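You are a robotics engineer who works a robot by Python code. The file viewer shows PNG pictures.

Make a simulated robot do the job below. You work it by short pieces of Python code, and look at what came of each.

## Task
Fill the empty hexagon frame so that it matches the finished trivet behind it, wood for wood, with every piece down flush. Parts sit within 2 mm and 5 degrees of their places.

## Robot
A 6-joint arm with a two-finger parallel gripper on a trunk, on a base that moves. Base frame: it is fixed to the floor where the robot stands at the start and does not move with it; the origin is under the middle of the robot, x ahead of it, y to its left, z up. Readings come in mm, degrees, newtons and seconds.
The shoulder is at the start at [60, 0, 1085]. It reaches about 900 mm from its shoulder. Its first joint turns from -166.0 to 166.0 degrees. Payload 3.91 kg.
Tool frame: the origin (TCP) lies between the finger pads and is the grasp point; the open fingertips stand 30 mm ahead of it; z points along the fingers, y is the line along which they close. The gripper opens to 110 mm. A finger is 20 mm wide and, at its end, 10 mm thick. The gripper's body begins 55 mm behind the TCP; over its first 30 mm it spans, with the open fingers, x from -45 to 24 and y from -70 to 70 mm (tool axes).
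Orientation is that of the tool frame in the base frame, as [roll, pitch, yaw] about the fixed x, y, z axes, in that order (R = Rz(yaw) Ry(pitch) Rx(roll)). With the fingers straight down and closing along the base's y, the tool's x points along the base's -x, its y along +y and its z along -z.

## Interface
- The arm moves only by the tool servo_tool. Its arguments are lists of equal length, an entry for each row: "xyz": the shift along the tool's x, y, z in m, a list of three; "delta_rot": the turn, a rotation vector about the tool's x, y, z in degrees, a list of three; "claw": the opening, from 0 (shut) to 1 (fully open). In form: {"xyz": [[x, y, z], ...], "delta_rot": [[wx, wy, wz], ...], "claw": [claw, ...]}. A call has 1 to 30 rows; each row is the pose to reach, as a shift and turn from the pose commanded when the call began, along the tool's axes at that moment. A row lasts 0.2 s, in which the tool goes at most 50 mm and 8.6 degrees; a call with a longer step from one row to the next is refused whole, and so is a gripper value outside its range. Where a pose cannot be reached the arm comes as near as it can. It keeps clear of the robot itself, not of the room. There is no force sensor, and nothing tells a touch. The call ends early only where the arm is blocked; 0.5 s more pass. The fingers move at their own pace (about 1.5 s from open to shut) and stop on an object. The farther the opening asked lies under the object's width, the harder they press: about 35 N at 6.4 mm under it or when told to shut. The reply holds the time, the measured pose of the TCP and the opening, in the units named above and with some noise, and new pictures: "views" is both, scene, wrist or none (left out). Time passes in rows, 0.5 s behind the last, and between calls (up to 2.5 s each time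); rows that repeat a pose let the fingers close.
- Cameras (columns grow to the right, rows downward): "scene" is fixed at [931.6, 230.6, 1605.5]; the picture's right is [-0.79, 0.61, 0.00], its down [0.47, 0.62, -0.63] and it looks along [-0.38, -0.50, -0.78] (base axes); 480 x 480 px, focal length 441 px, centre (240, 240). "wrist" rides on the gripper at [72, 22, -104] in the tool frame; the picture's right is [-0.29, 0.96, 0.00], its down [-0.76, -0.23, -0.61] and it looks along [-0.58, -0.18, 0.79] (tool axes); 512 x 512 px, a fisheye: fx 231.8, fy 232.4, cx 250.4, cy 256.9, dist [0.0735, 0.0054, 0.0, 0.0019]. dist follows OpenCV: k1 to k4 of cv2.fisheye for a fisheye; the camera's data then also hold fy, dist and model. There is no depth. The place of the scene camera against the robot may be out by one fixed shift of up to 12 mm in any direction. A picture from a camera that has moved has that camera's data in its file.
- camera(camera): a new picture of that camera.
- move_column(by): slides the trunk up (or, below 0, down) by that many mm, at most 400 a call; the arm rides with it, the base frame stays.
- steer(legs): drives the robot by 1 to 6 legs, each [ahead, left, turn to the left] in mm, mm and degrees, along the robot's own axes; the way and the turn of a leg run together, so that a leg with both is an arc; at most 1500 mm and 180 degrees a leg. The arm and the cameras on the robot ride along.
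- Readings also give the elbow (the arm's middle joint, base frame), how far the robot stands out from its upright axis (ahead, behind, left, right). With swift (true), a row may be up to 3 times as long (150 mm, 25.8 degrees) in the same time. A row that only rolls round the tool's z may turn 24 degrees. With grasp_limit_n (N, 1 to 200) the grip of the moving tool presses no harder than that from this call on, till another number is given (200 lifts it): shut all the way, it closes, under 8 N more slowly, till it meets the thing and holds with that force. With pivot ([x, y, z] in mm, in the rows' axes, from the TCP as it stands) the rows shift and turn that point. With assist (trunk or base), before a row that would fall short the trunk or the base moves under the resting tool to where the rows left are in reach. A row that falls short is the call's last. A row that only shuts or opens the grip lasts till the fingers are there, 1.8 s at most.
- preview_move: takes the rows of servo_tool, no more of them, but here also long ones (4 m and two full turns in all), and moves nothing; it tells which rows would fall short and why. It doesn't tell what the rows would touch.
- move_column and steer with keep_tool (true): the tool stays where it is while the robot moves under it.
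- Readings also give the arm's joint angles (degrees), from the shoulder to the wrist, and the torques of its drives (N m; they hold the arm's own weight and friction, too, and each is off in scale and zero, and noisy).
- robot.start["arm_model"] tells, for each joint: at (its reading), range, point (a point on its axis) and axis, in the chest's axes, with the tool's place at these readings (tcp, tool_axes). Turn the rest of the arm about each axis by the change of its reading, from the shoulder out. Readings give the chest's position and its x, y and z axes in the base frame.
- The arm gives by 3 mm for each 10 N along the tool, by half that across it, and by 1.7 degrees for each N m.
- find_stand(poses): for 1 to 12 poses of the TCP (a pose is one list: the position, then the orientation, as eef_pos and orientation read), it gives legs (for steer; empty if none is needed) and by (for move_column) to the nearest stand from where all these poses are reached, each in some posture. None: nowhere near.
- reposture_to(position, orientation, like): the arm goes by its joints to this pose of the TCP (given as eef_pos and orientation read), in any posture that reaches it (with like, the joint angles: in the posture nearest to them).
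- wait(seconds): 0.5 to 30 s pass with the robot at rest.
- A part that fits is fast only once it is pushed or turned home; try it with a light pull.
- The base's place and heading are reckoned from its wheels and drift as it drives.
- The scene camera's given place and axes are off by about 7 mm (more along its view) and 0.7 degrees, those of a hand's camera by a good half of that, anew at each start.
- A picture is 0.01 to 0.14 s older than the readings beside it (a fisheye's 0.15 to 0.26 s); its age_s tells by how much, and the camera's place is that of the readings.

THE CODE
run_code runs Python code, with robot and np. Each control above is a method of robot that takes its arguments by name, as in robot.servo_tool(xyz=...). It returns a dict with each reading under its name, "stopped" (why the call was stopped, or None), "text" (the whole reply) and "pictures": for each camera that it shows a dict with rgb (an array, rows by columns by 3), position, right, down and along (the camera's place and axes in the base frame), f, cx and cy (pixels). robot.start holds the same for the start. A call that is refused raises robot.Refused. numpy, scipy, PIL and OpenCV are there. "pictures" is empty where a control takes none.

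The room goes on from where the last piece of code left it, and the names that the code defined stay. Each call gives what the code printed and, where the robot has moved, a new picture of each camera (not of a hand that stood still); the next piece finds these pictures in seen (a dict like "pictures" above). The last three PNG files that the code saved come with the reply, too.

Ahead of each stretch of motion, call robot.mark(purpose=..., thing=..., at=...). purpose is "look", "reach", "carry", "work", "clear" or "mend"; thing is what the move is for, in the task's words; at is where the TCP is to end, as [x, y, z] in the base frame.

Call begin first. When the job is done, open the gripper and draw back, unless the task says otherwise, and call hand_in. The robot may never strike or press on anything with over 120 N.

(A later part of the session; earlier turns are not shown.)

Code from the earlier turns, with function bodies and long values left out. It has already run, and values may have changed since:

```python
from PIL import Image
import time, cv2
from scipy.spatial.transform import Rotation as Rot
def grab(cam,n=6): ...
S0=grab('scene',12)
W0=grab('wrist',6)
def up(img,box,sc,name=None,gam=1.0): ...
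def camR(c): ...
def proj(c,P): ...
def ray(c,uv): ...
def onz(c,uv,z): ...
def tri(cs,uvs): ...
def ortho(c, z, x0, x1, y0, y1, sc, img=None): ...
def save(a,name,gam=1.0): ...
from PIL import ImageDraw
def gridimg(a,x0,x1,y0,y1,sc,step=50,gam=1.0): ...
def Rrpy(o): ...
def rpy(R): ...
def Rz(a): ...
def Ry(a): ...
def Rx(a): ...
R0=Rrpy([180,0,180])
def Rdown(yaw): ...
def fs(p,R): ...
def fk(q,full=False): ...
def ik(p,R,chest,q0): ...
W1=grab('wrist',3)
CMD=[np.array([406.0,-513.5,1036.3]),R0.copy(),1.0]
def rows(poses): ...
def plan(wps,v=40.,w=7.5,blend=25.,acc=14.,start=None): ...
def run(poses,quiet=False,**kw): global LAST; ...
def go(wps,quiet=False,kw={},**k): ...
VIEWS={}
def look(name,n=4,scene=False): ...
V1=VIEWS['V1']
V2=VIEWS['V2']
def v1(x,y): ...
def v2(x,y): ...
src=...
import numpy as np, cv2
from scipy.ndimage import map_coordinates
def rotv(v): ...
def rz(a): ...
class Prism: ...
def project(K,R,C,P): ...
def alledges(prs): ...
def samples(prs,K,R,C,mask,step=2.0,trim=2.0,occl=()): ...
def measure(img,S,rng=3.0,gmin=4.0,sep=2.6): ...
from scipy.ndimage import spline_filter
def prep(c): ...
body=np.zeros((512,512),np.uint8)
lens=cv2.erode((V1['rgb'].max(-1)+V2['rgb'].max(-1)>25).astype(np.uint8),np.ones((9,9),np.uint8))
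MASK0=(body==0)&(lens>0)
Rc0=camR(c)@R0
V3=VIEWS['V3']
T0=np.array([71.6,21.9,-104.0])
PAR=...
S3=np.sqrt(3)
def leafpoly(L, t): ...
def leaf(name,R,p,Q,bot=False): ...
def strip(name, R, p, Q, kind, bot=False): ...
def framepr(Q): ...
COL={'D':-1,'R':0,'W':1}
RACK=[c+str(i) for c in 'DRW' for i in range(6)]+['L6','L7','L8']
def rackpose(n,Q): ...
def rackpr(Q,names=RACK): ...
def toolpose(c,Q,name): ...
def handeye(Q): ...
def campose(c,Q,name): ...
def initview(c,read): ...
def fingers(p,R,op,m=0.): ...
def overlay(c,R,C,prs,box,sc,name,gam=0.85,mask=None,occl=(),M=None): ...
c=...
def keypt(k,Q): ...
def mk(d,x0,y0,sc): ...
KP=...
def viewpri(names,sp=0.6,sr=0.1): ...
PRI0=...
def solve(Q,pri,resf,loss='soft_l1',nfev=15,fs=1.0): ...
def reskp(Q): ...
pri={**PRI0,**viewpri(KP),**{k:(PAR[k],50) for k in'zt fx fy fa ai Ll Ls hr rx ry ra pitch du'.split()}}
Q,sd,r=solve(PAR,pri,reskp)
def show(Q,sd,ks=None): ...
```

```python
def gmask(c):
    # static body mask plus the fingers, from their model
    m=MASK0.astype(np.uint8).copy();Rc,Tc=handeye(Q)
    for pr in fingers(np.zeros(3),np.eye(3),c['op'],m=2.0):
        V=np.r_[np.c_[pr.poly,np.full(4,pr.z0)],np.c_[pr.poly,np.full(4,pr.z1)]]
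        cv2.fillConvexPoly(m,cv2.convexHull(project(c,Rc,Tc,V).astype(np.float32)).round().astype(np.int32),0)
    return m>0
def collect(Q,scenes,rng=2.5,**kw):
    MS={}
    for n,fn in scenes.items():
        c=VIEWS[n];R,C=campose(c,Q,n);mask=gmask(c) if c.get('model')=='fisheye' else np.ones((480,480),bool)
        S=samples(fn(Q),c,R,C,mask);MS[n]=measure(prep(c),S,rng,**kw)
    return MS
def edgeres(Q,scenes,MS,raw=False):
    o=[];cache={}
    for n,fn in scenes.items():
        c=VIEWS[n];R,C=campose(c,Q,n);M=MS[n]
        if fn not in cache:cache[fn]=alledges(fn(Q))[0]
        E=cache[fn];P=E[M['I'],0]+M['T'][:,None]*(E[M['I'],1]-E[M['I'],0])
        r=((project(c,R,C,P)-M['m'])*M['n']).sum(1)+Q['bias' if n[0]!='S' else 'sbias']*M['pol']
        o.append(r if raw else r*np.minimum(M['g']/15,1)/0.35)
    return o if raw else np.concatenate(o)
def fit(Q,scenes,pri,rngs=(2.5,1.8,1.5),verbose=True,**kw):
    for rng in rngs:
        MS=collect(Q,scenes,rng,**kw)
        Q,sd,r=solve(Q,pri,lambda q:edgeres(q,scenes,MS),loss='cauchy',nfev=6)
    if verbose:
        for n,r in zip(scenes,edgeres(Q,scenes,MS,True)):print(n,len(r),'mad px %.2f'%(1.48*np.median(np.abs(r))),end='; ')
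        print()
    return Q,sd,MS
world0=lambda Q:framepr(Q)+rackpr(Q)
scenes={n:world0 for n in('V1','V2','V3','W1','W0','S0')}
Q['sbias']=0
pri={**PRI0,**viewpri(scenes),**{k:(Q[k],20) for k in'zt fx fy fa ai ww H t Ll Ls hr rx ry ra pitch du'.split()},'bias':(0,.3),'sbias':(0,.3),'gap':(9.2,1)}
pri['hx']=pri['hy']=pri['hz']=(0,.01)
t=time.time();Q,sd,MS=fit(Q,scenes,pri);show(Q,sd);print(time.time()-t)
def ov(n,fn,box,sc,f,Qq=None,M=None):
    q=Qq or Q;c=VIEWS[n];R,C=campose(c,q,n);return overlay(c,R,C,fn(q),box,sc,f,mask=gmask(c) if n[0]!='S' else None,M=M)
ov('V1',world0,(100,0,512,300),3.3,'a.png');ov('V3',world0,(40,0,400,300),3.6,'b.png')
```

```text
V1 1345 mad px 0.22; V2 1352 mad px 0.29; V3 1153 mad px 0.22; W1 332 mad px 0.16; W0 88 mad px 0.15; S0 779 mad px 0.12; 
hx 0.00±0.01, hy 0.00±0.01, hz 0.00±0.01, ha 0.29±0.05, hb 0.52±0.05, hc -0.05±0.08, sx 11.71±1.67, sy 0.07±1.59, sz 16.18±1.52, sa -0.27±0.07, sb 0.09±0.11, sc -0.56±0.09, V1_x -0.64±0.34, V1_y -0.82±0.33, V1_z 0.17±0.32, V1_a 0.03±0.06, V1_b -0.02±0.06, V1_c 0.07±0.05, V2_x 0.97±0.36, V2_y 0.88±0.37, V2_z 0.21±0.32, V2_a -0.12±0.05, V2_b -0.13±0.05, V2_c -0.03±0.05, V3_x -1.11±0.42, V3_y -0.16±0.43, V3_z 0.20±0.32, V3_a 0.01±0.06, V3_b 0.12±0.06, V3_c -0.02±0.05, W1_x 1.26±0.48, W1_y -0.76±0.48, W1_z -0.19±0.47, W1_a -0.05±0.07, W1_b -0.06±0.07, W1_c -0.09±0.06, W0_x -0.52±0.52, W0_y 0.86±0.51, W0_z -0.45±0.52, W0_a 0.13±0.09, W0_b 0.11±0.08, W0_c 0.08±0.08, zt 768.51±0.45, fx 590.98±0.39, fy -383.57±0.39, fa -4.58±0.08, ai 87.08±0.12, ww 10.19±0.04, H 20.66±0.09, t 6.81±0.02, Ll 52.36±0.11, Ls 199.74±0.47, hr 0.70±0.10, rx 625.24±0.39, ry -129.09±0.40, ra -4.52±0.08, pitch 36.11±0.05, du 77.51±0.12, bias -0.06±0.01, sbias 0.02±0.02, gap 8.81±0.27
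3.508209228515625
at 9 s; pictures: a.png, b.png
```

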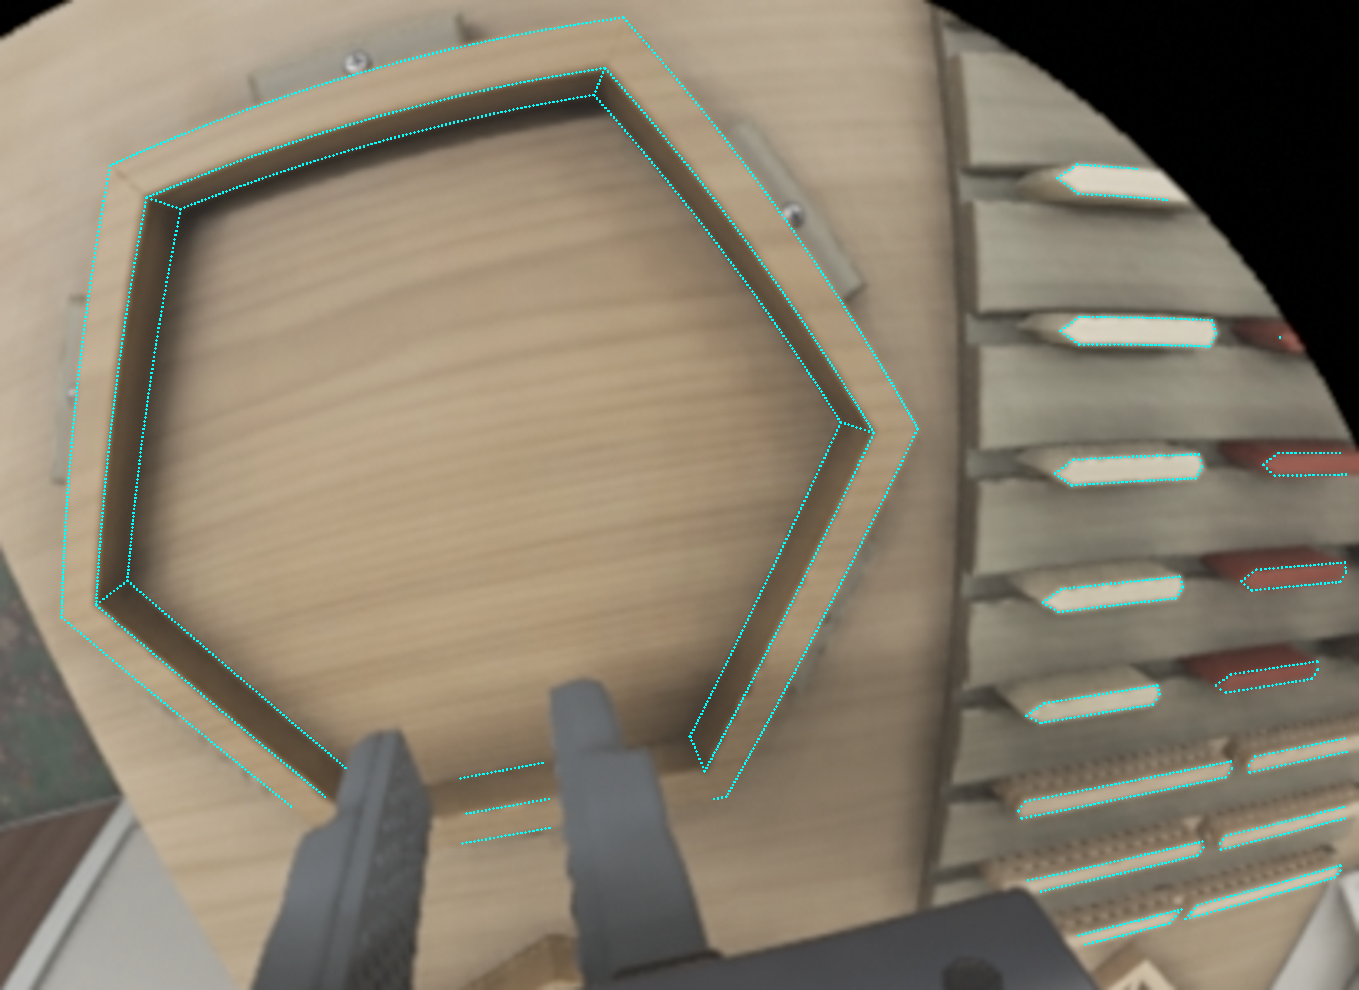

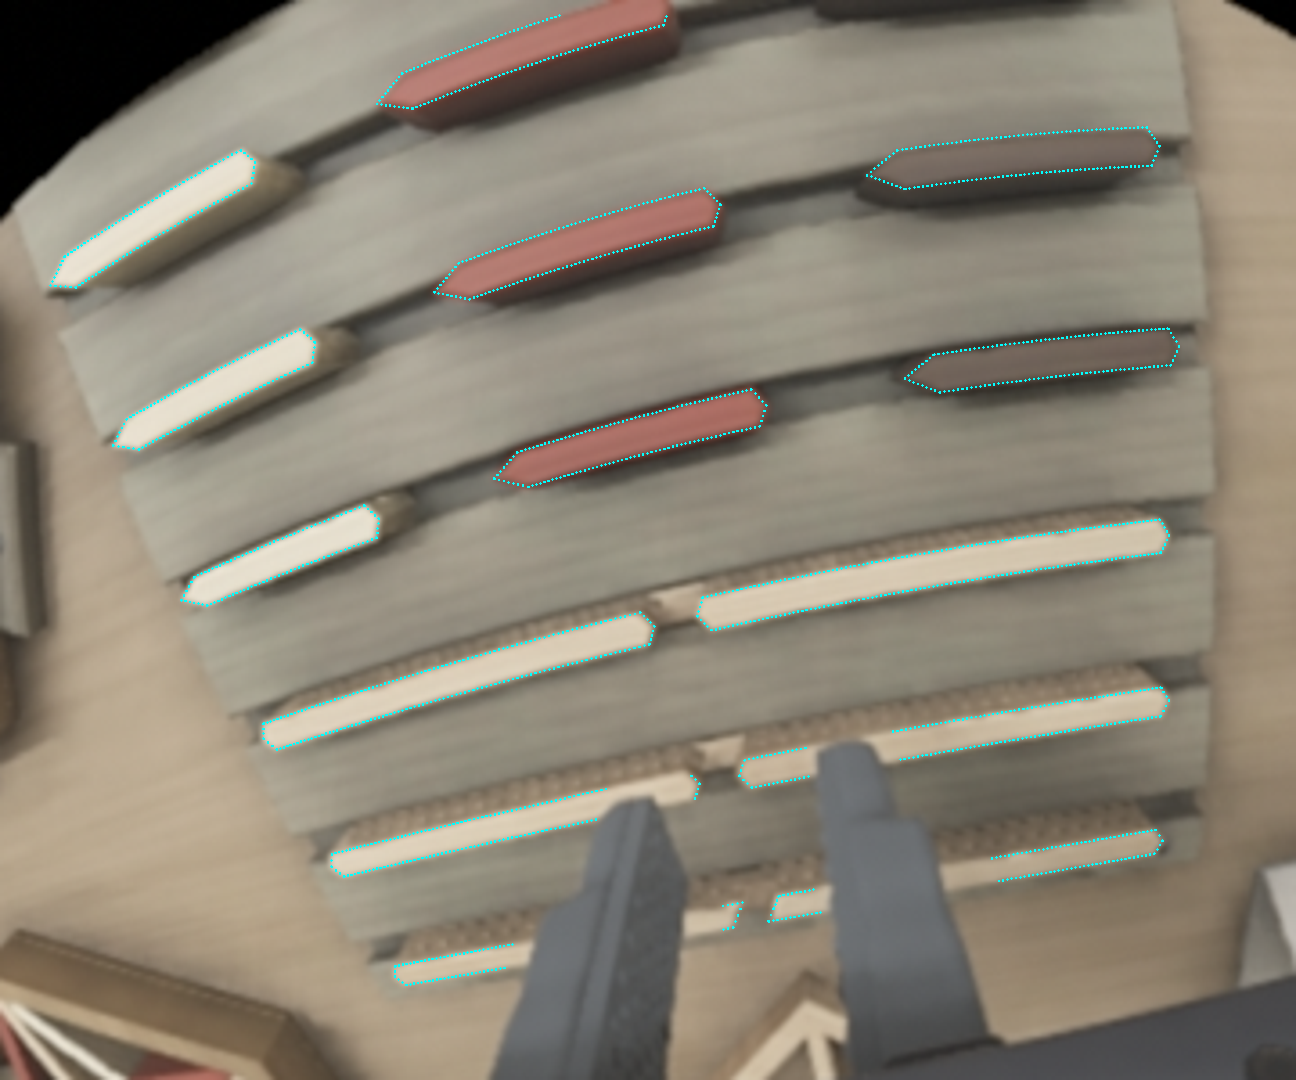

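```python
def Kof(c,Q):
    if c.get('model')!='fisheye':return dict(f=c['f']*(1+Q.get('sf',0)/100),cx=c['cx'],cy=c['cy'])
    d=np.array(c['dist'],float).copy();d[0]+=Q.get('k1',0)/100;d[1]+=Q.get('k2',0)/100
    return dict(model='fisheye',f=c['f']*(1+Q.get('kf',0)/100),fy=c['fy']*(1+(Q.get('kf',0)+Q.get('kfy',0))/100),cx=c['cx']+Q.get('kx',0),cy=c['cy']+Q.get('ky',0),dist=d)
def collect(Q,scenes,rng=2.5,**kw):
    MS={}
    for n,fn in scenes.items():
        c=VIEWS[n];R,C=campose(c,Q,n);mask=gmask(c) if c.get('model')=='fisheye' else np.ones((480,480),bool)
        if 'mask' in c:mask=mask&c['mask']
        S=samples(fn(Q),Kof(c,Q),R,C,mask);MS[n]=measure(prep(c),S,rng,**kw)
    return MS
def edgeres(Q,scenes,MS,raw=False):
    o=[];cache={}
    for n,fn in scenes.items():
        c=VIEWS[n];R,C=campose(c,Q,n);M=MS[n]
        if fn not in cache:cache[fn]=alledges(fn(Q))[0]
        E=cache[fn];P=E[M['I'],0]+M['T'][:,None]*(E[M['I'],1]-E[M['I'],0])
        r=((project(Kof(c,Q),R,C,P)-M['m'])*M['n']).sum(1)+Q['bias' if n[0]!='S' else 'sbias']*M['pol']
        o.append(r if raw else r*np.minimum(M['g']/15,1)/0.35)
    return o if raw else np.concatenate(o)
def ov(n,fn,box,sc,f,Qq=None,M=None,gam=0.85):
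    q=Qq or Q;c=VIEWS[n];R,C=campose(c,q,n);cc=dict(c);cc.update(Kof(c,q));return overlay(cc,R,C,fn(q),box,sc,f,gam=gam,mask=gmask(c) if n[0]!='S' else None,M=M)
def framepr(Q,bot=False):
    out=[];ai=Q['ai'];ao=ai+Q['ww']
    for i in range(6):
        out.append(Prism('F%d'%i,[(ai,-ai/S3),(ao,-ao/S3),(ao,ao/S3),(ai,ai/S3)],0,Q['H'],rz(Q['fa']+60*i),(Q['fx'],Q['fy'],Q['zt']),top=[1,3],bot=[3] if bot else [],vert=[0]))
    return out
Q['zt']+=Q['H']-21;Q['H']=21.
KPRI=dict(kf=(0,1),kfy=(0,.3),kx=(0,2),ky=(0,2),k1=(0,1),k2=(0,.5),sf=(0,1))
PPRI={n+k:(0,s) for n in RACK for k,s in(('u',1),('v',.3),('a',.3))}
pri={**PRI0,**KPRI,**viewpri(scenes),**{k:(Q[k],20) for k in'zt fx fy fa ai ww t Ll Ls hr rx ry ra pitch du'.split()},'bias':(0,.3),'sbias':(0,.3),'gap':(9.2,1),**PPRI}
pri['hx']=pri['hy']=pri['hz']=(0,.01)
Q,sd,MS=fit(Q,scenes,pri);show(Q,sd,[k for k in sd if k not in PPRI])
for n in RACK:print(n,'%.2f %.2f %.2f'%tuple(Q[n+k] for k in'uva'),end=' | ')
up(V3['rgb'],(185,195,315,305),10,'a.png',0.7)
```

```text
V1 1112 mad px 0.20; V2 1291 mad px 0.24; V3 1160 mad px 0.18; W1 299 mad px 0.17; W0 89 mad px 0.18; S0 728 mad px 0.14; 
hx 0.00±0.01, hy 0.00±0.01, hz 0.00±0.01, ha 0.43±0.11, hb 0.27±0.14, hc -0.15±0.13, sx 10.82±2.82, sy -7.28±4.24, sz 6.71±4.27, sa -0.14±0.12, sb 0.26±0.13, sc -0.47±0.11, kf 0.82±0.35, kfy 0.18±0.13, kx -0.42±0.73, ky 0.09±0.39, k1 -0.58±0.24, k2 -0.02±0.11, sf -1.09±0.58, V1_x 0.02±0.41, V1_y -0.43±0.36, V1_z 0.28±0.33, V1_a -0.06±0.06, V1_b -0.01±0.06, V1_c 0.04±0.06, V2_x 0.79±0.37, V2_y 0.59±0.39, V2_z 0.26±0.33, V2_a -0.06±0.06, V2_b -0.16±0.06, V2_c -0.01±0.06, V3_x -1.15±0.43, V3_y -0.30±0.43, V3_z -0.17±0.35, V3_a 0.02±0.06, V3_b 0.10±0.07, V3_c -0.02±0.06, W1_x 1.02±0.50, W1_y -0.58±0.49, W1_z 0.01±0.49, W1_a -0.04±0.07, W1_b -0.07±0.08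, W1_c -0.06±0.06, W0_x -0.73±0.53, W0_y 0.75±0.52, W0_z -0.42±0.53, W0_a 0.12±0.09, W0_b 0.14±0.08, W0_c 0.06±0.08, zt 767.81±0.53, fx 593.19±1.00, fy -383.59±0.53, fa -4.44±0.11, ai 87.06±0.14, ww 10.05±0.04, t 6.73±0.02, Ll 52.37±0.13, Ls 199.17±0.54, hr 0.69±0.12, rx 626.68±0.76, ry -129.57±0.58, ra -4.42±0.11, pitch 36.10±0.07, du 77.32±0.33, bias -0.11±0.01, sbias 0.01±0.02, gap 8.86±0.24
D0 -0.02 -0.38 -0.21 | D1 -0.39 -0.27 0.07 | D2 -0.19 -0.02 -0.18 | D3 0.61 0.27 0.14 | D4 -0.23 -0.04 -0.18 | D5 -0.26 0.05 -0.26 | R0 -0.18 -0.06 -0.31 | R1 0.77 -0.11 -0.20 | R2 -0.07 -0.04 0.02 | R3 -0.52 0.12 -0.34 | R4 0.44 -0.05 -0.03 | R5 0.06 0.09 0.13 | W0 0.06 0.15 -0.12 | W1 -0.05 0.19 -0.15 | W2 -0.06 0.03 -0.00 | W3 -0.05 0.18 -0.06 | W4 -0.28 0.19 -0.04 | W5 -0.10 0.09 -0.07 | L6 0.17 -0.02 0.07 | L7 0.28 -0.12 0.07 | L8 0.00 -0.26 0.04 |
at 9 s; pictures: a.png
```

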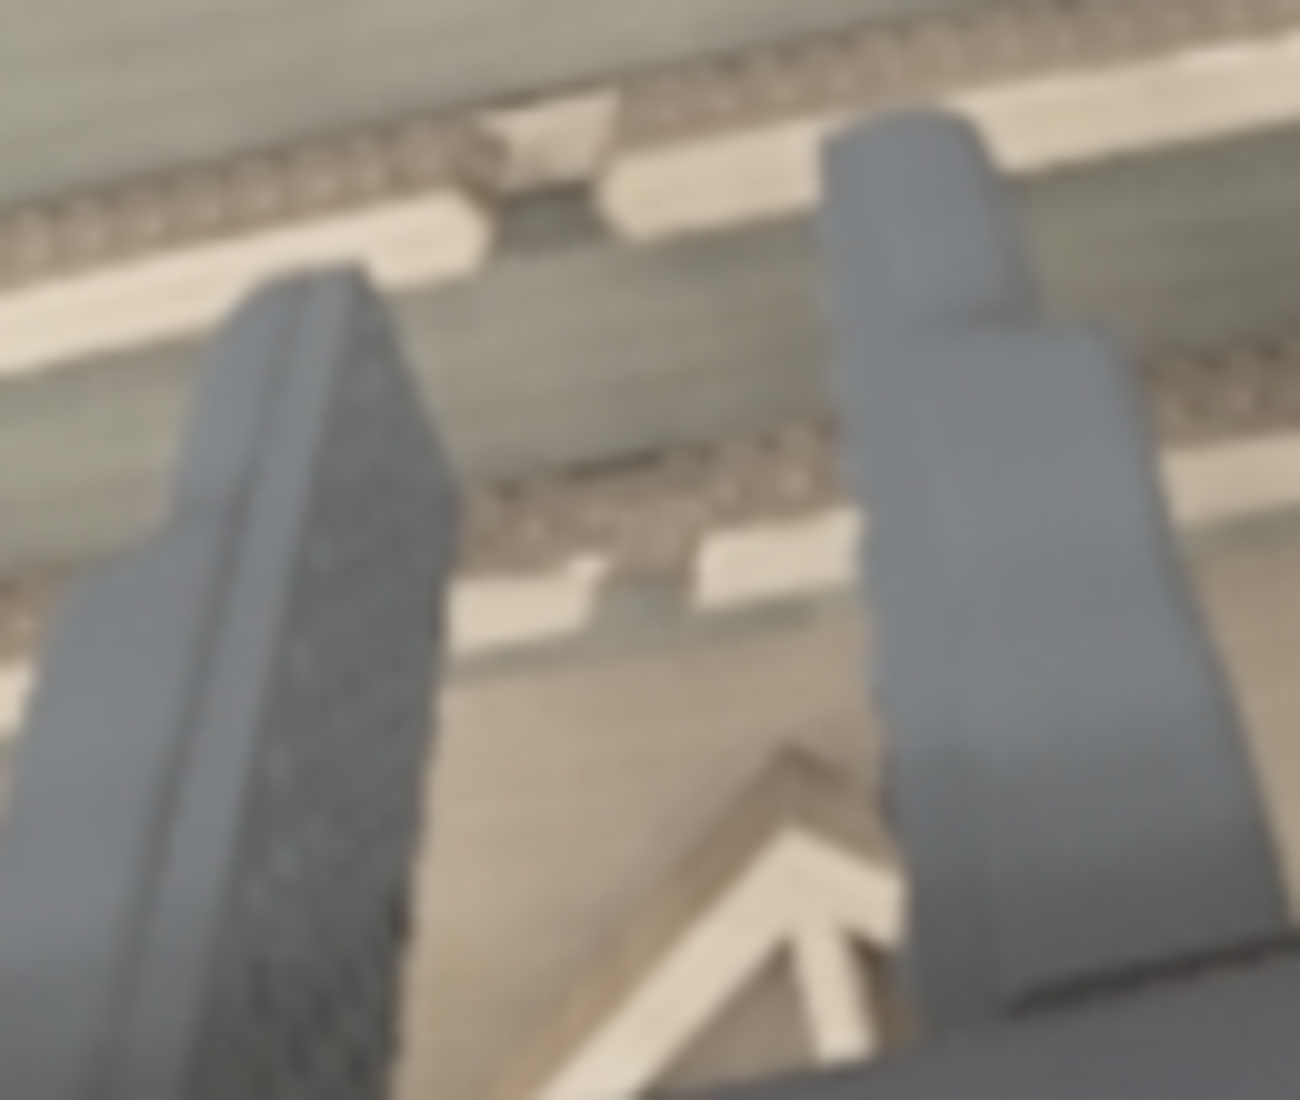

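```python
for k in PPRI:Q.pop(k,None)
for k in KPRI:Q[k]=0
pri={**PRI0,**{k:(0,v[1]*.3) for k,v in KPRI.items()},**viewpri(scenes),**{k:(Q[k],20) for k in'zt fx fy fa ai ww t Ll Ls hr rx ry ra pitch du'.split()},'bias':(0,.3),'sbias':(0,.3),'gap':(9.2,1)}
pri['hx']=pri['hy']=pri['hz']=(0,.01)
Q,sd,MS=fit(Q,scenes,pri);show(Q,sd,[k for k in sd if '_' not in k])
FP=[(27.3,-1,1,(185+35.8,195+26.3)),(27.3,-1,-1,(185+46.1,195+49.0)),(27.3,1,1,(185+82.0,195+13.7)),
    (110.4,-1,1,(130+172/5,170+335/5)),(110.4,-1,-1,(130+230/5,170+420/5)),(110.4,1,1,(130+1013/5,170+116/5)),(110.4,1,-1,(130+1028/5,170+245/5))]
def resf(q):
    Rc,Tc=handeye(q);K=Kof(V3,q)
    return np.concatenate([(project(K,Rc,Tc,np.array([sx*q['fw'],sy*(op/2+q['fo']),30.]))-uv)/0.4 for op,sy,sx,uv in FP])
for fo in(0.01,2):
    q,sd2,r=solve(Q,dict(hx=(0,5),hy=(0,5),hz=(0,5),fw=(10,3),fo=(0,fo)),resf);show(q,sd2);print(r*.4)
```

```text
V1 1111 mad px 0.20; V2 1293 mad px 0.28; V3 1162 mad px 0.21; W1 300 mad px 0.16; W0 89 mad px 0.16; S0 731 mad px 0.12; 
hx 0.00±0.01, hy 0.00±0.01, hz 0.00±0.01, ha 0.44±0.08, hb 0.34±0.09, hc -0.05±0.10, sx 11.21±2.09, sy 0.21±2.56, sz 14.84±2.29, sa -0.29±0.09, sb 0.09±0.12, sc -0.48±0.09, kf 0.20±0.18, kfy 0.04±0.06, kx -0.58±0.44, ky 0.26±0.29, k1 -0.20±0.14, k2 -0.09±0.07, sf -0.19±0.27, zt 768.28±0.47, fx 591.93±0.61, fy -383.50±0.45, fa -4.55±0.09, ai 87.12±0.12, ww 10.15±0.04, t 6.80±0.02, Ll 52.22±0.12, Ls 199.43±0.49, hr 0.68±0.11, rx 625.85±0.51, ry -129.27±0.45, ra -4.42±0.09, pitch 36.11±0.05, du 77.35±0.13, bias -0.06±0.01, sbias 0.02±0.02, gap 8.78±0.29
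hx -2.67±0.20, hy 1.69±0.13, hz 7.98±0.33, fw 8.91±0.14, fo 0.00±0.01
[ 0.96 -0.48  0.16 -0.18 -2.32  0.62 -0.13  0.55  0.15  3.94  0.01 -0.38 -0.1  -0.36]
hx -0.79±0.43, hy 2.07±0.15, hz 4.50±0.76, fw 9.11±0.15, fo 1.34±0.25
[-0.05 -0.17 -0.84 -0.03 -0.36  0.15  0.44  0.4   0.64  3.72  0.15 -0.39  0.02 -0.49]
at 9 s; pictures: none, as the robot has not moved
```

```python
def pads(n):
    def fn(q):
        c=VIEWS[n];p,R=toolpose(c,q,n);out=[];w=q['fw'];h=c['op']/2+q['fo']
        out.append(Prism('padL',[(-w,-h-3),(w,-h-3),(w,-h),(-w,-h)],-30,30,R,p,top=[2],vert=[2,3]))
        out.append(Prism('padR',[(-w,h),(w,h),(w,h+3),(-w,h+3)],-30,30,R,p,top=[0],vert=[0,1] if c['op']>60 else [1]))
        return out
    return fn
_g=gmask
gmask=lambda c:MASK0
q=dict(Q);q.update(hx=-.8,hy=2.07,hz=4.5,fw=9.1,fo=1.3)
sc2={n:pads(n) for n in('W0','W1','V1','V2','V3')}
for fo in((0,.01),(1,2)):
    q['fo']=fo[0]
    q,sd2,MS2=fit(q,sc2,dict(hx=(0,5),hy=(0,5),hz=(0,5),fw=(10,3),fo=fo),rngs=(3,2,1.5,1.5),gmin=2.5);show(q,sd2)
a=ov('W1',sc2['W1'],(110,230,200,320),7,None,q,gam=0.6);b=ov('W1',sc2['W1'],(320,180,410,270),7,None,q,gam=.6);c=ov('V3',sc2['V3'],(180,200,300,290),7,None,q,gam=.6)
im=Image.new('RGB',(1260,1260));im.paste(a,(0,0));im.paste(b,(630,0));im.paste(c,(0,630));im.save('a.png')
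gmask=_g
```

```text
W0 146 mad px 0.65; W1 139 mad px 0.44; V1 84 mad px 0.61; V2 91 mad px 0.80; V3 98 mad px 0.84; 
hx -2.18±0.03, hy 1.79±0.02, hz 7.59±0.15, fw 9.31±0.03, fo 0.02±0.01
W0 148 mad px 0.18; W1 145 mad px 0.20; V1 106 mad px 0.22; V2 105 mad px 0.24; V3 106 mad px 0.23; 
hx -0.69±0.06, hy 1.87±0.02, hz 4.39±0.16, fw 9.88±0.03, fo 0.94±0.03
at 9 s; pictures: a.png
```

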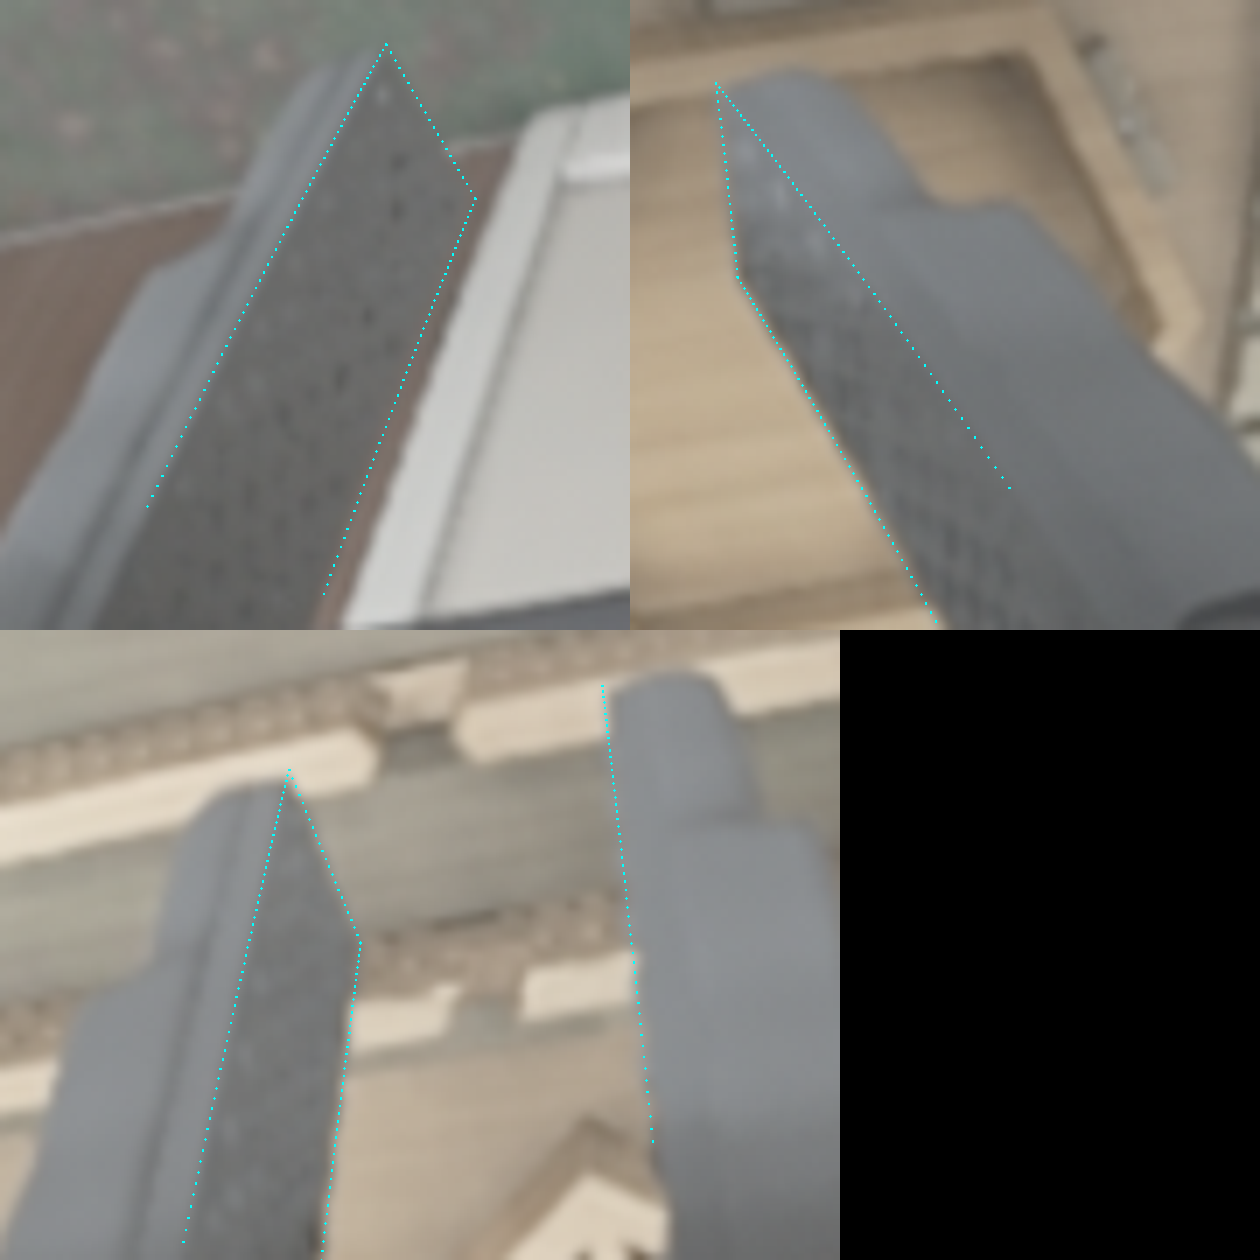

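```python
Q.update(hx=-.69,hy=1.87,hz=4.39,fw=9.9,fo=.94)
for k,d in(('zt',-4.39),('fx',.69),('rx',.69),('fy',1.87),('ry',1.87),('sz',-4.39),('sx',.69),('sy',1.87)):Q[k]+=d
GEO='zt fx fy fa ai ww t Ll Ls hr rx ry ra pitch du'.split()
def basepri(Q,scenes):
    p={**PRI0,**{k:(0,v[1]*.3) for k,v in KPRI.items()},**viewpri(scenes),**{k:(Q[k],20) for k in GEO},'bias':(0,.3),'sbias':(0,.3),'gap':(9.2,1)}
    p.update(hx=(-.69,.6),hy=(1.87,.3),hz=(4.39,.01));return p
Q,sd,MS=fit(Q,scenes,basepri(Q,scenes));show(Q,sd,[k for k in sd if '_' not in k])
def grasp_pose(n,s,depth,yawoff=0):
    R,p=rackpose(n,Q);return p+R[:,0]*s+np.array([0,0,30-depth]),Rdown(Q['ra']-90+yawoff)
pg,Rg=grasp_pose('L7',30,11);print(pg)
robot.mark(purpose="reach",thing="bottom long strip (notch up)",at=pg.tolist())
go([(pg+[0,0,21],Rg,20/110)])
c=look('A1',scene=True);initview(c,c['read'])
def locate(n,fn,extra={},sp=1.0,sr=0.2,rngs=(3,2,1.5),verbose=True,**kw):
    global Q
    q,sd,M=fit(Q,{n:fn},{**viewpri([n],sp,sr),**extra},rngs=rngs,verbose=verbose,**kw);Q=q
    c=VIEWS[n];p,R=toolpose(c,Q,n);c['p']=p;c['R']=R;c['M']=M[n]
    if verbose:
        print(n,'tool-cmd',p-c['cmd'][0],np.degrees(Rot.from_matrix(R@c['cmd'][1].T).as_rotvec()),'vs reading',np.array([Q[n+k] for k in('_x','_y','_z','_a','_b','_c')]))
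        if extra:show(Q,sd,list(extra))
    return p,R
locate('A1',world0)
ov('A1',world0,(60,0,460,320),3.3,'a.png')
```

```text
V1 1111 mad px 0.20; V2 1298 mad px 0.28; V3 1164 mad px 0.21; W1 308 mad px 0.15; W0 89 mad px 0.16; S0 731 mad px 0.12; 
hx -0.64±0.60, hy 1.87±0.30, hz 4.39±0.01, ha 0.44±0.08, hb 0.34±0.09, hc -0.06±0.10, sx 11.71±2.16, sy 1.99±2.57, sz 10.72±2.29, sa -0.28±0.09, sb 0.08±0.12, sc -0.48±0.09, kf 0.21±0.18, kfy 0.03±0.06, kx -0.53±0.44, ky 0.25±0.29, k1 -0.21±0.14, k2 -0.08±0.07, sf -0.18±0.27, zt 763.89±0.47, fx 592.57±0.85, fy -381.65±0.54, fa -4.55±0.09, ai 87.12±0.12, ww 10.15±0.04, t 6.80±0.02, Ll 52.28±0.12, Ls 199.38±0.49, hr 0.68±0.11, rx 626.47±0.78, ry -127.38±0.54, ra -4.41±0.09, pitch 36.11±0.05, du 77.37±0.13, bias -0.06±0.01, sbias 0.02±0.02, gap 8.76±0.29
[ 768.18 -168.4   804.57]
t 12.6 n 16 cmd [ 768.18 -168.4   825.57] err [-0.68 -0.4   1.13] [ 0.41  0.17 -0.19] open 20.9 q [5.0, 65.0, 0.0, 63.8, 0.5, 51.3, 89.3] tau [0.05, -23.0, 0.02, -4.87, 0.0, -0.12, -0.01] chest [150.6, -119.8, 1085.4]
A1 cam in cmd tool [  70.57   22.85 -104.13] spread [0. 0. 0.]
A1 1335 mad px 0.27; 
A1 tool-cmd [0.93 0.45 0.06] [-0.02  0.13  0.75] vs reading [ 1.22  0.74 -0.37 -0.43 -0.08  1.08]
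at 13 s; pictures: scene, wrist, a.png
```

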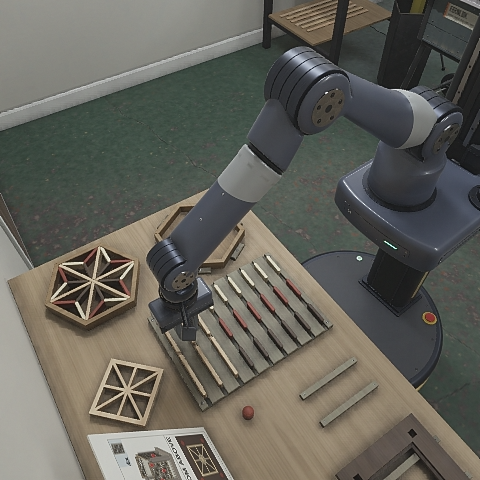

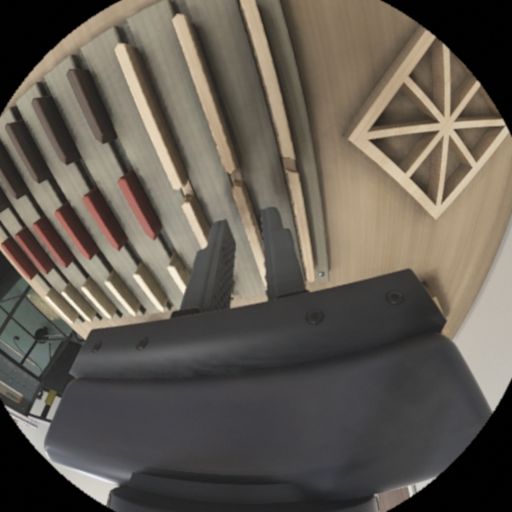

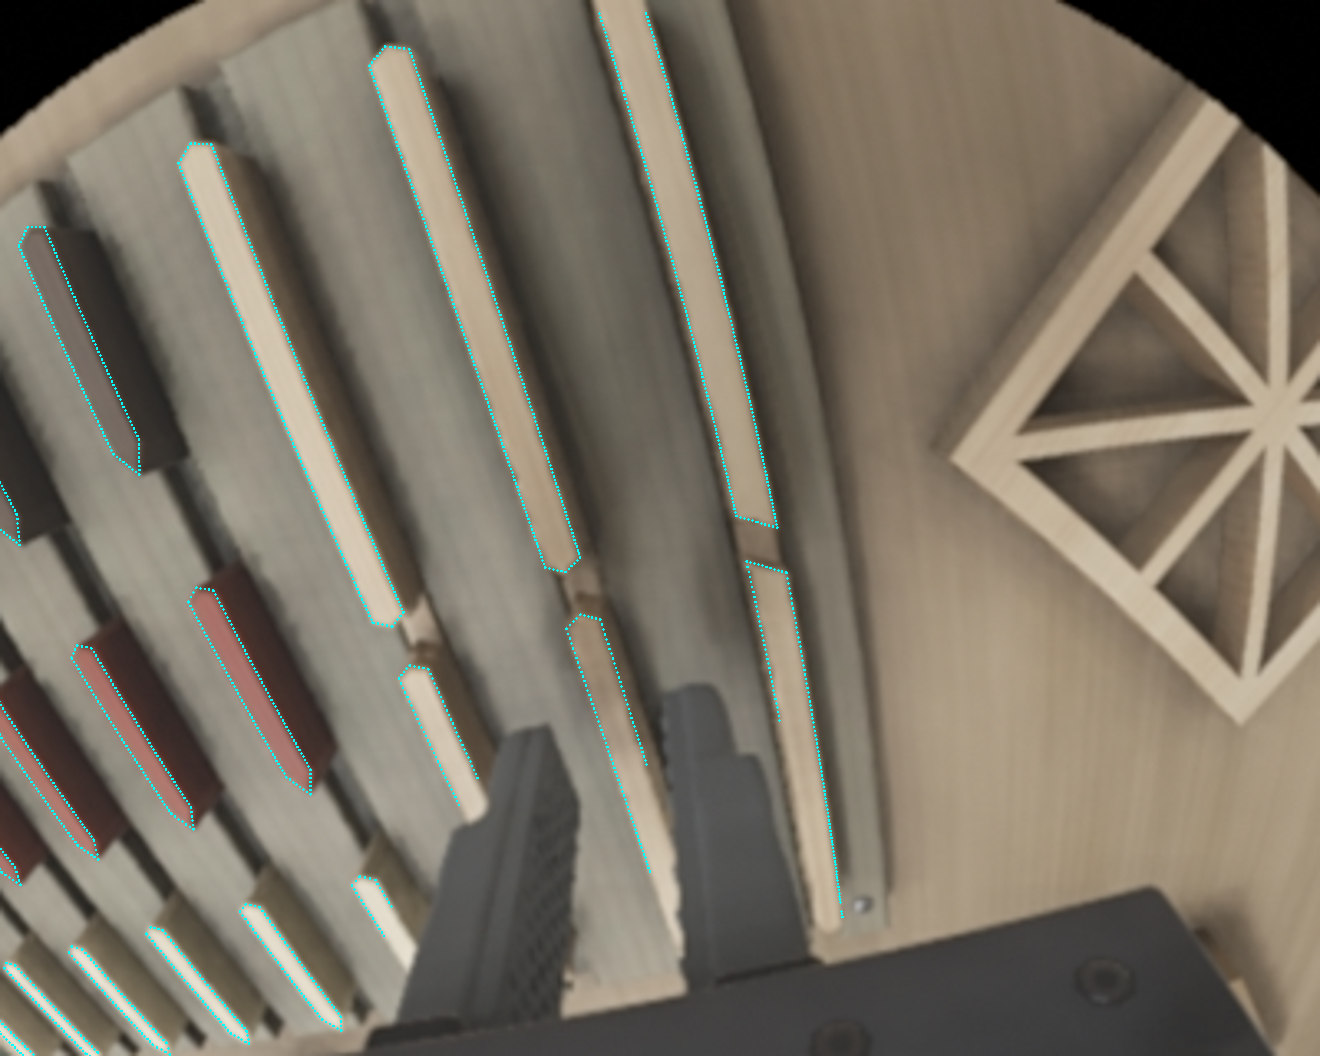

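```python
c=VIEWS['A1'];print('age',c['age_s'],'diff to seen',np.abs(seen['wrist']['rgb']-c['rgb']).mean(), seen['wrist']['position'],c['position'])
LAST=robot.wait(seconds=0.5);print(LAST['text'])
c=look('A1b');initview(c,c['read']);print(np.abs(VIEWS['A1']['rgb']-c['rgb']).mean())
locate('A1b',world0)
```

```text
age 0.206 diff to seen 9.26116148630778 [796.4 -99.8 929.7] [796.4 -99.8 929.7]
clock: 13.1
eef_pos: [767.6, -168.7, 826.9]
orientation: [-179.8, -0.3, 85.4]
opening: 20.9
joint angles: [5.0, 65.0, 0.0, 63.8, 0.5, 51.3, 89.2]
joint torques: [-0.14, -22.68, 0.11, -5.14, -0.07, -0.04, 0.03]
elbow: [524.5, -146.9, 1266.3]
trunk travel left (down, up): [-525.0, 65.0]
robot x, y, heading: [148.5, -117.7, -0.0]
stands out: [677.0, 296.0, 296.0, 296.0]
chest position: [150.6, -119.7, 1085.4]
chest axes: [[1.0, -0.0005, -0.0012], [0.0005, 1.0, -0.0003], [0.0012, 0.0003, 1.0]]
A1b cam in cmd tool [  70.76   22.64 -104.33] spread [0. 0. 0.]
7.514203389485677
A1b 1322 mad px 0.29; 
A1b tool-cmd [ 1.12  0.14 -0.4 ] [ 0.38 -0.12 -0.09] vs reading [ 1.37  0.33 -1.03 -0.02 -0.29  0.13]
at 13 s; pictures: scene, wrist
```

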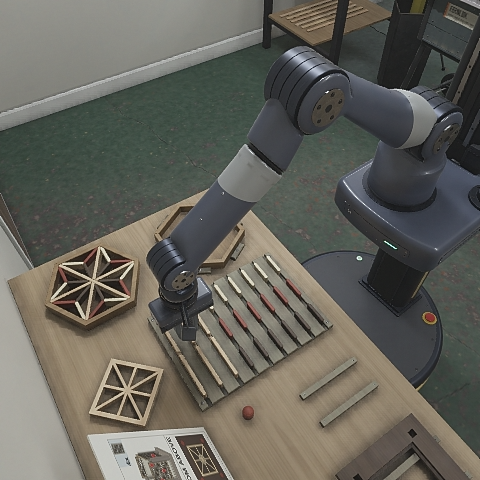

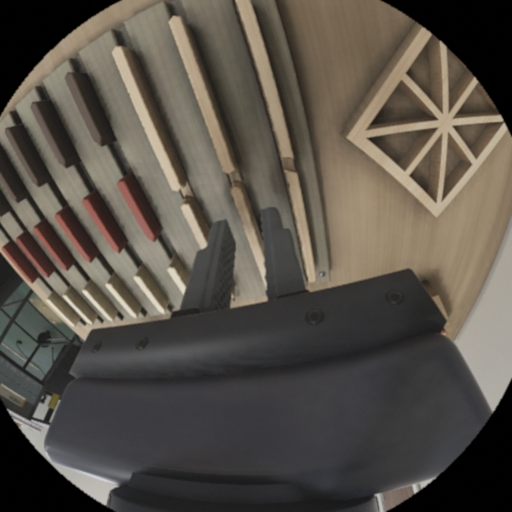

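```python
scenes={n:world0 for n in('V1','V2','V3','W1','W0','S0','A1b')}
def basepri(Q,scenes):
    p={**PRI0,**{k:(0,v[1]*.3) for k,v in KPRI.items()},**viewpri(scenes,0.6,0.12),**{k:(Q[k],20) for k in GEO},'bias':(0,.3),'sbias':(0,.3),'gap':(9.2,1)}
    p.update(viewpri([n for n in scenes if n in('V1','V2','V3','W1','A1')],2.0,0.25))
    p.update(hx=(-.69,.6),hy=(1.87,.3),hz=(4.39,.01),pitch=(36,.05));return p
Q,sd,MS=fit(Q,scenes,basepri(Q,scenes));show(Q,sd)
def look(name,n=3,scene=False,wait=0.5):
    global LAST
    prev=LAST
    if wait:LAST=robot.wait(seconds=wait)
    c=grab('wrist',n);c['cmd']=[CMD[0].copy(),CMD[1].copy(),CMD[2]];c['read']={k:v for k,v in LAST.items() if k!='pictures'}
    del c['all'];VIEWS[name]=c;c['rgb']=c['rgb'].astype(np.float32)
    if scene:
        s=grab('scene',2);del s['all'];c['scene']=s
    initview(c,c['read'])
    for k in('_x','_y','_z','_a','_b','_c'):Q[name+k]=0
    return c
p,R=locate('A1b',world0)
pg,Rg=grasp_pose('L7',30,11);print(pg,CMD[0])
```

```text
V1 1114 mad px 0.20; V2 1292 mad px 0.29; V3 1159 mad px 0.22; W1 299 mad px 0.16; W0 88 mad px 0.16; S0 724 mad px 0.12; A1b 1326 mad px 0.28; 
hx -0.62±0.50, hy 1.84±0.29, hz 4.39±0.01, ha 0.28±0.10, hb 0.31±0.10, hc -0.15±0.13, sx 9.94±2.17, sy 1.03±2.60, sz 9.24±2.24, sa -0.29±0.09, sb 0.08±0.12, sc -0.42±0.12, kf 0.14±0.17, kfy 0.02±0.06, kx -0.58±0.35, ky 0.59±0.29, k1 -0.01±0.13, k2 -0.19±0.07, sf -0.17±0.27, V1_x -0.28±0.69, V1_y -0.58±0.58, V1_z 1.18±0.49, V1_a -0.22±0.10, V1_b -0.05±0.09, V1_c -0.03±0.09, V2_x 0.73±0.64, V2_y 0.02±0.59, V2_z 0.95±0.49, V2_a -0.28±0.09, V2_b -0.14±0.08, V2_c -0.04±0.08, V3_x -1.72±0.66, V3_y -0.84±0.64, V3_z 1.05±0.49, V3_a -0.13±0.09, V3_b 0.05±0.08, V3_c -0.01±0.08, W1_x 2.72±0.97, W1_y -1.36±0.94, W1_z 0.03±0.87, W1_a -0.09±0.13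, W1_b 0.01±0.13, W1_c -0.09±0.10, W0_x -0.14±0.56, W0_y 0.18±0.57, W0_z -0.15±0.55, W0_a 0.07±0.11, W0_b 0.04±0.10, W0_c -0.03±0.11, A1b_x -0.04±0.55, A1b_y 0.06±0.56, A1b_z -0.18±0.49, A1b_a -0.00±0.08, A1b_b -0.09±0.09, A1b_c 0.08±0.08, zt 765.11±0.58, fx 592.43±0.65, fy -381.15±0.61, fa -4.50±0.12, ai 86.89±0.12, ww 10.03±0.04, t 6.69±0.02, Ll 51.93±0.11, Ls 198.66±0.32, hr 0.69±0.11, rx 625.99±0.59, ry -127.64±0.61, ra -4.35±0.12, pitch 36.00±0.04, du 77.12±0.11, bias -0.11±0.01, sbias 0.01±0.02, gap 8.96±0.14
A1b 1320 mad px 0.28; 
A1b tool-cmd [-0.29 -0.12  0.46] [ 0.39  0.08 -0.13] vs reading [-0.04  0.07 -0.17 -0.   -0.09  0.08]
[ 767.29 -168.48  805.8 ] [ 768.18 -168.4   825.57]
at 13 s; pictures: none, as the robot has not moved
```

```python
def resplot(n,fn,box,sc,f=None,k=10,Qq=None):
    q=Qq or Q;c=VIEWS[n];M=collect(q,{n:fn},1.8);r=edgeres(q,{n:fn},M,True)[0];M=M[n]
    im=up(c['rgb']*.7,box,sc);d=ImageDraw.Draw(im)
    for m,nn,rr in zip(M['m'],M['n'],r):
        a=(m-box[:2])*sc;b=a-nn*rr*sc*k;d.line([tuple(a),tuple(b)],fill=(0,255,255))
    if f:im.save(f)
    return im
resplot('A1b',world0,(0,0,360,330),3.5,'a.png');resplot('V2',world0,(0,0,400,300),3.2,'b.png')
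```

```text
at 13 s; pictures: a.png, b.png
```

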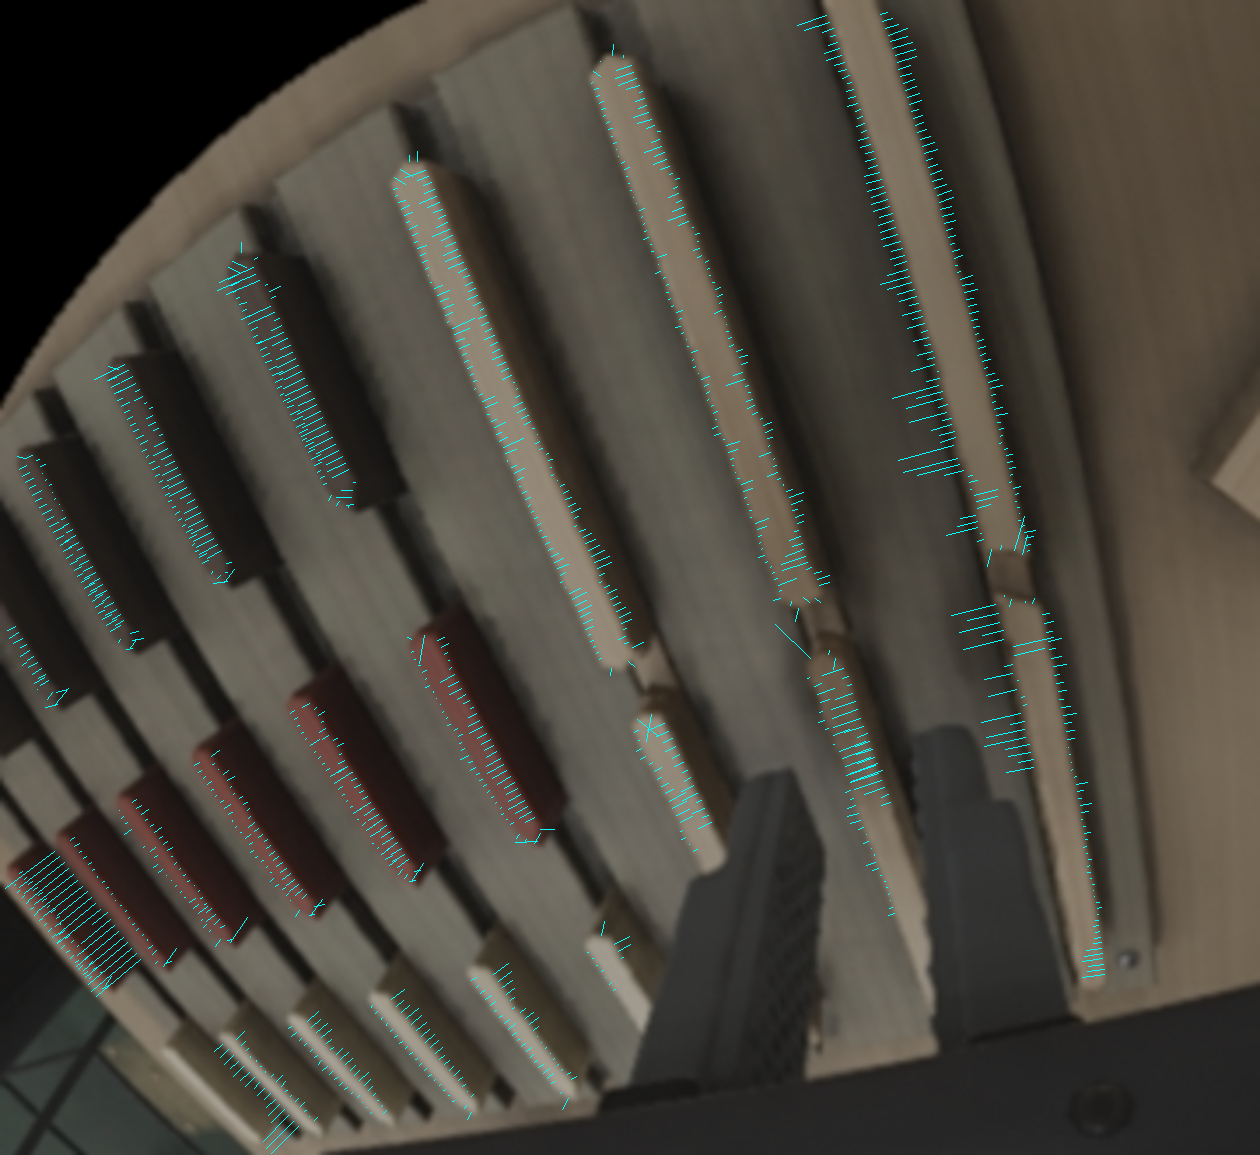

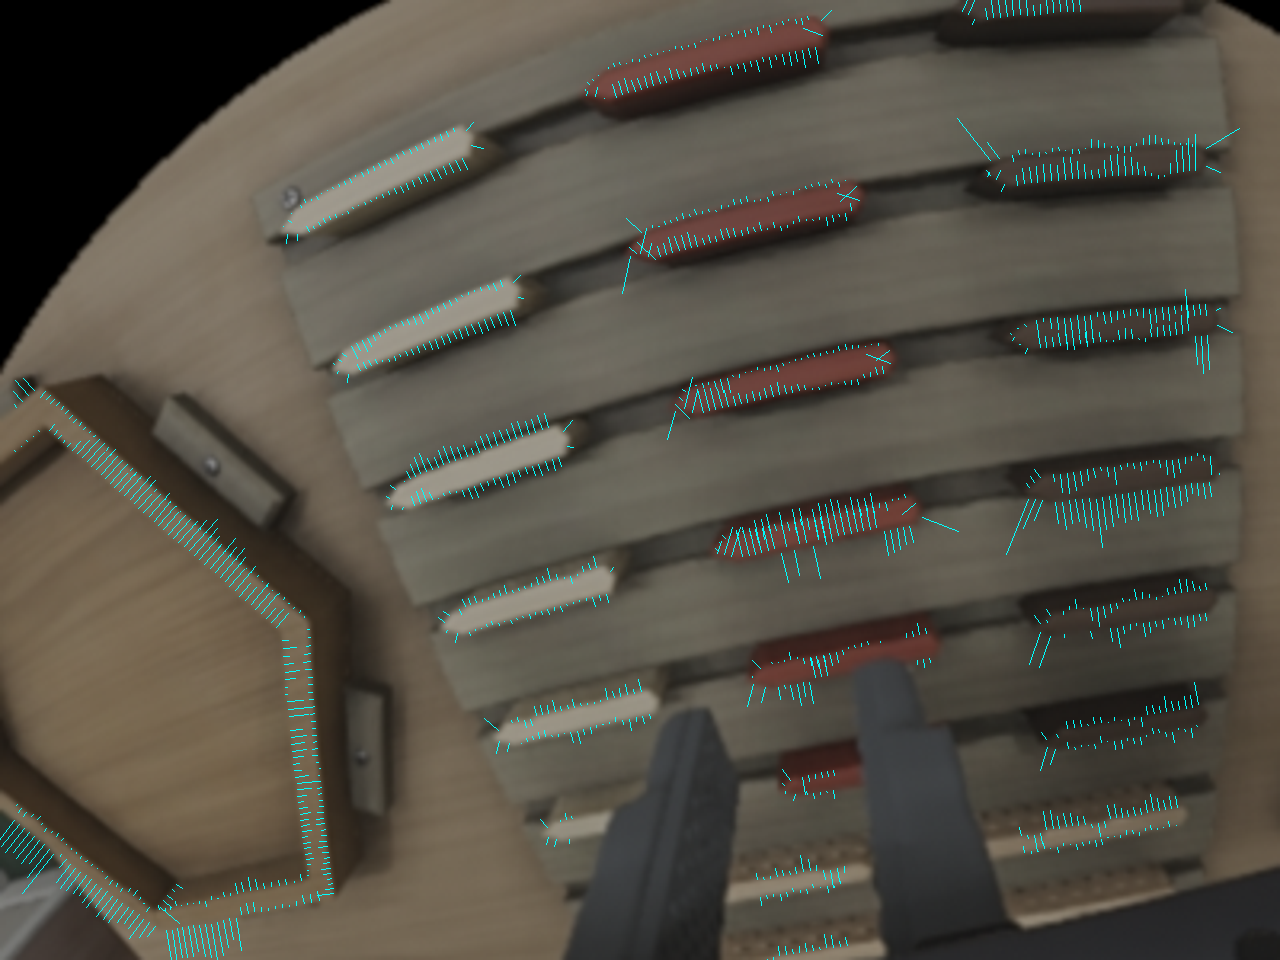

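```python
def corrected(n,p,R,k=1.0):
    c=VIEWS[n];pc,Rc=c['cmd'][:2]
    return p-k*(c['p']-pc),Rot.from_rotvec(-k*Rot.from_matrix(c['R']@Rc.T).as_rotvec()).as_matrix()@R
p1,R1=corrected('A1b',pg,Rg)
ps=plan([(p1,R1,CMD[2])],v=12,acc=6)
run(ps+[(p1,R1,0.0)])
c=look('A2');print(c['read']['opening'])
def w(q):return rackpr(q)
p,R=locate('A2',w,{'L7u':(0,1),'L7v':(0,1),'L7a':(0,1)})
ov('A2',w,(120,0,400,320),3.6,'a.png')
```

```text
t 14.7 n 5 cmd [ 767.58 -168.36  805.34] err [0.72 0.06 0.96] [ 0.12  0.41 -0.19] open 6.3 q [4.7, 67.3, 0.0, 63.3, -0.5, 49.6, 90.0] tau [-0.09, -22.39, 0.09, -5.83, -0.08, -0.16, 0.07] chest [150.5, -119.7, 1085.4]
6.2
A2 1150 mad px 0.30; 
A2 tool-cmd [-0.12 -0.4   0.92] [ 0.04  0.24 -0.24] vs reading [-1.39 -0.87  0.91 -0.09 -0.01 -0.02]
L7u 0.09±0.12, L7v 0.01±0.08, L7a 1.94±0.13
at 15 s; pictures: scene, wrist, a.png
```

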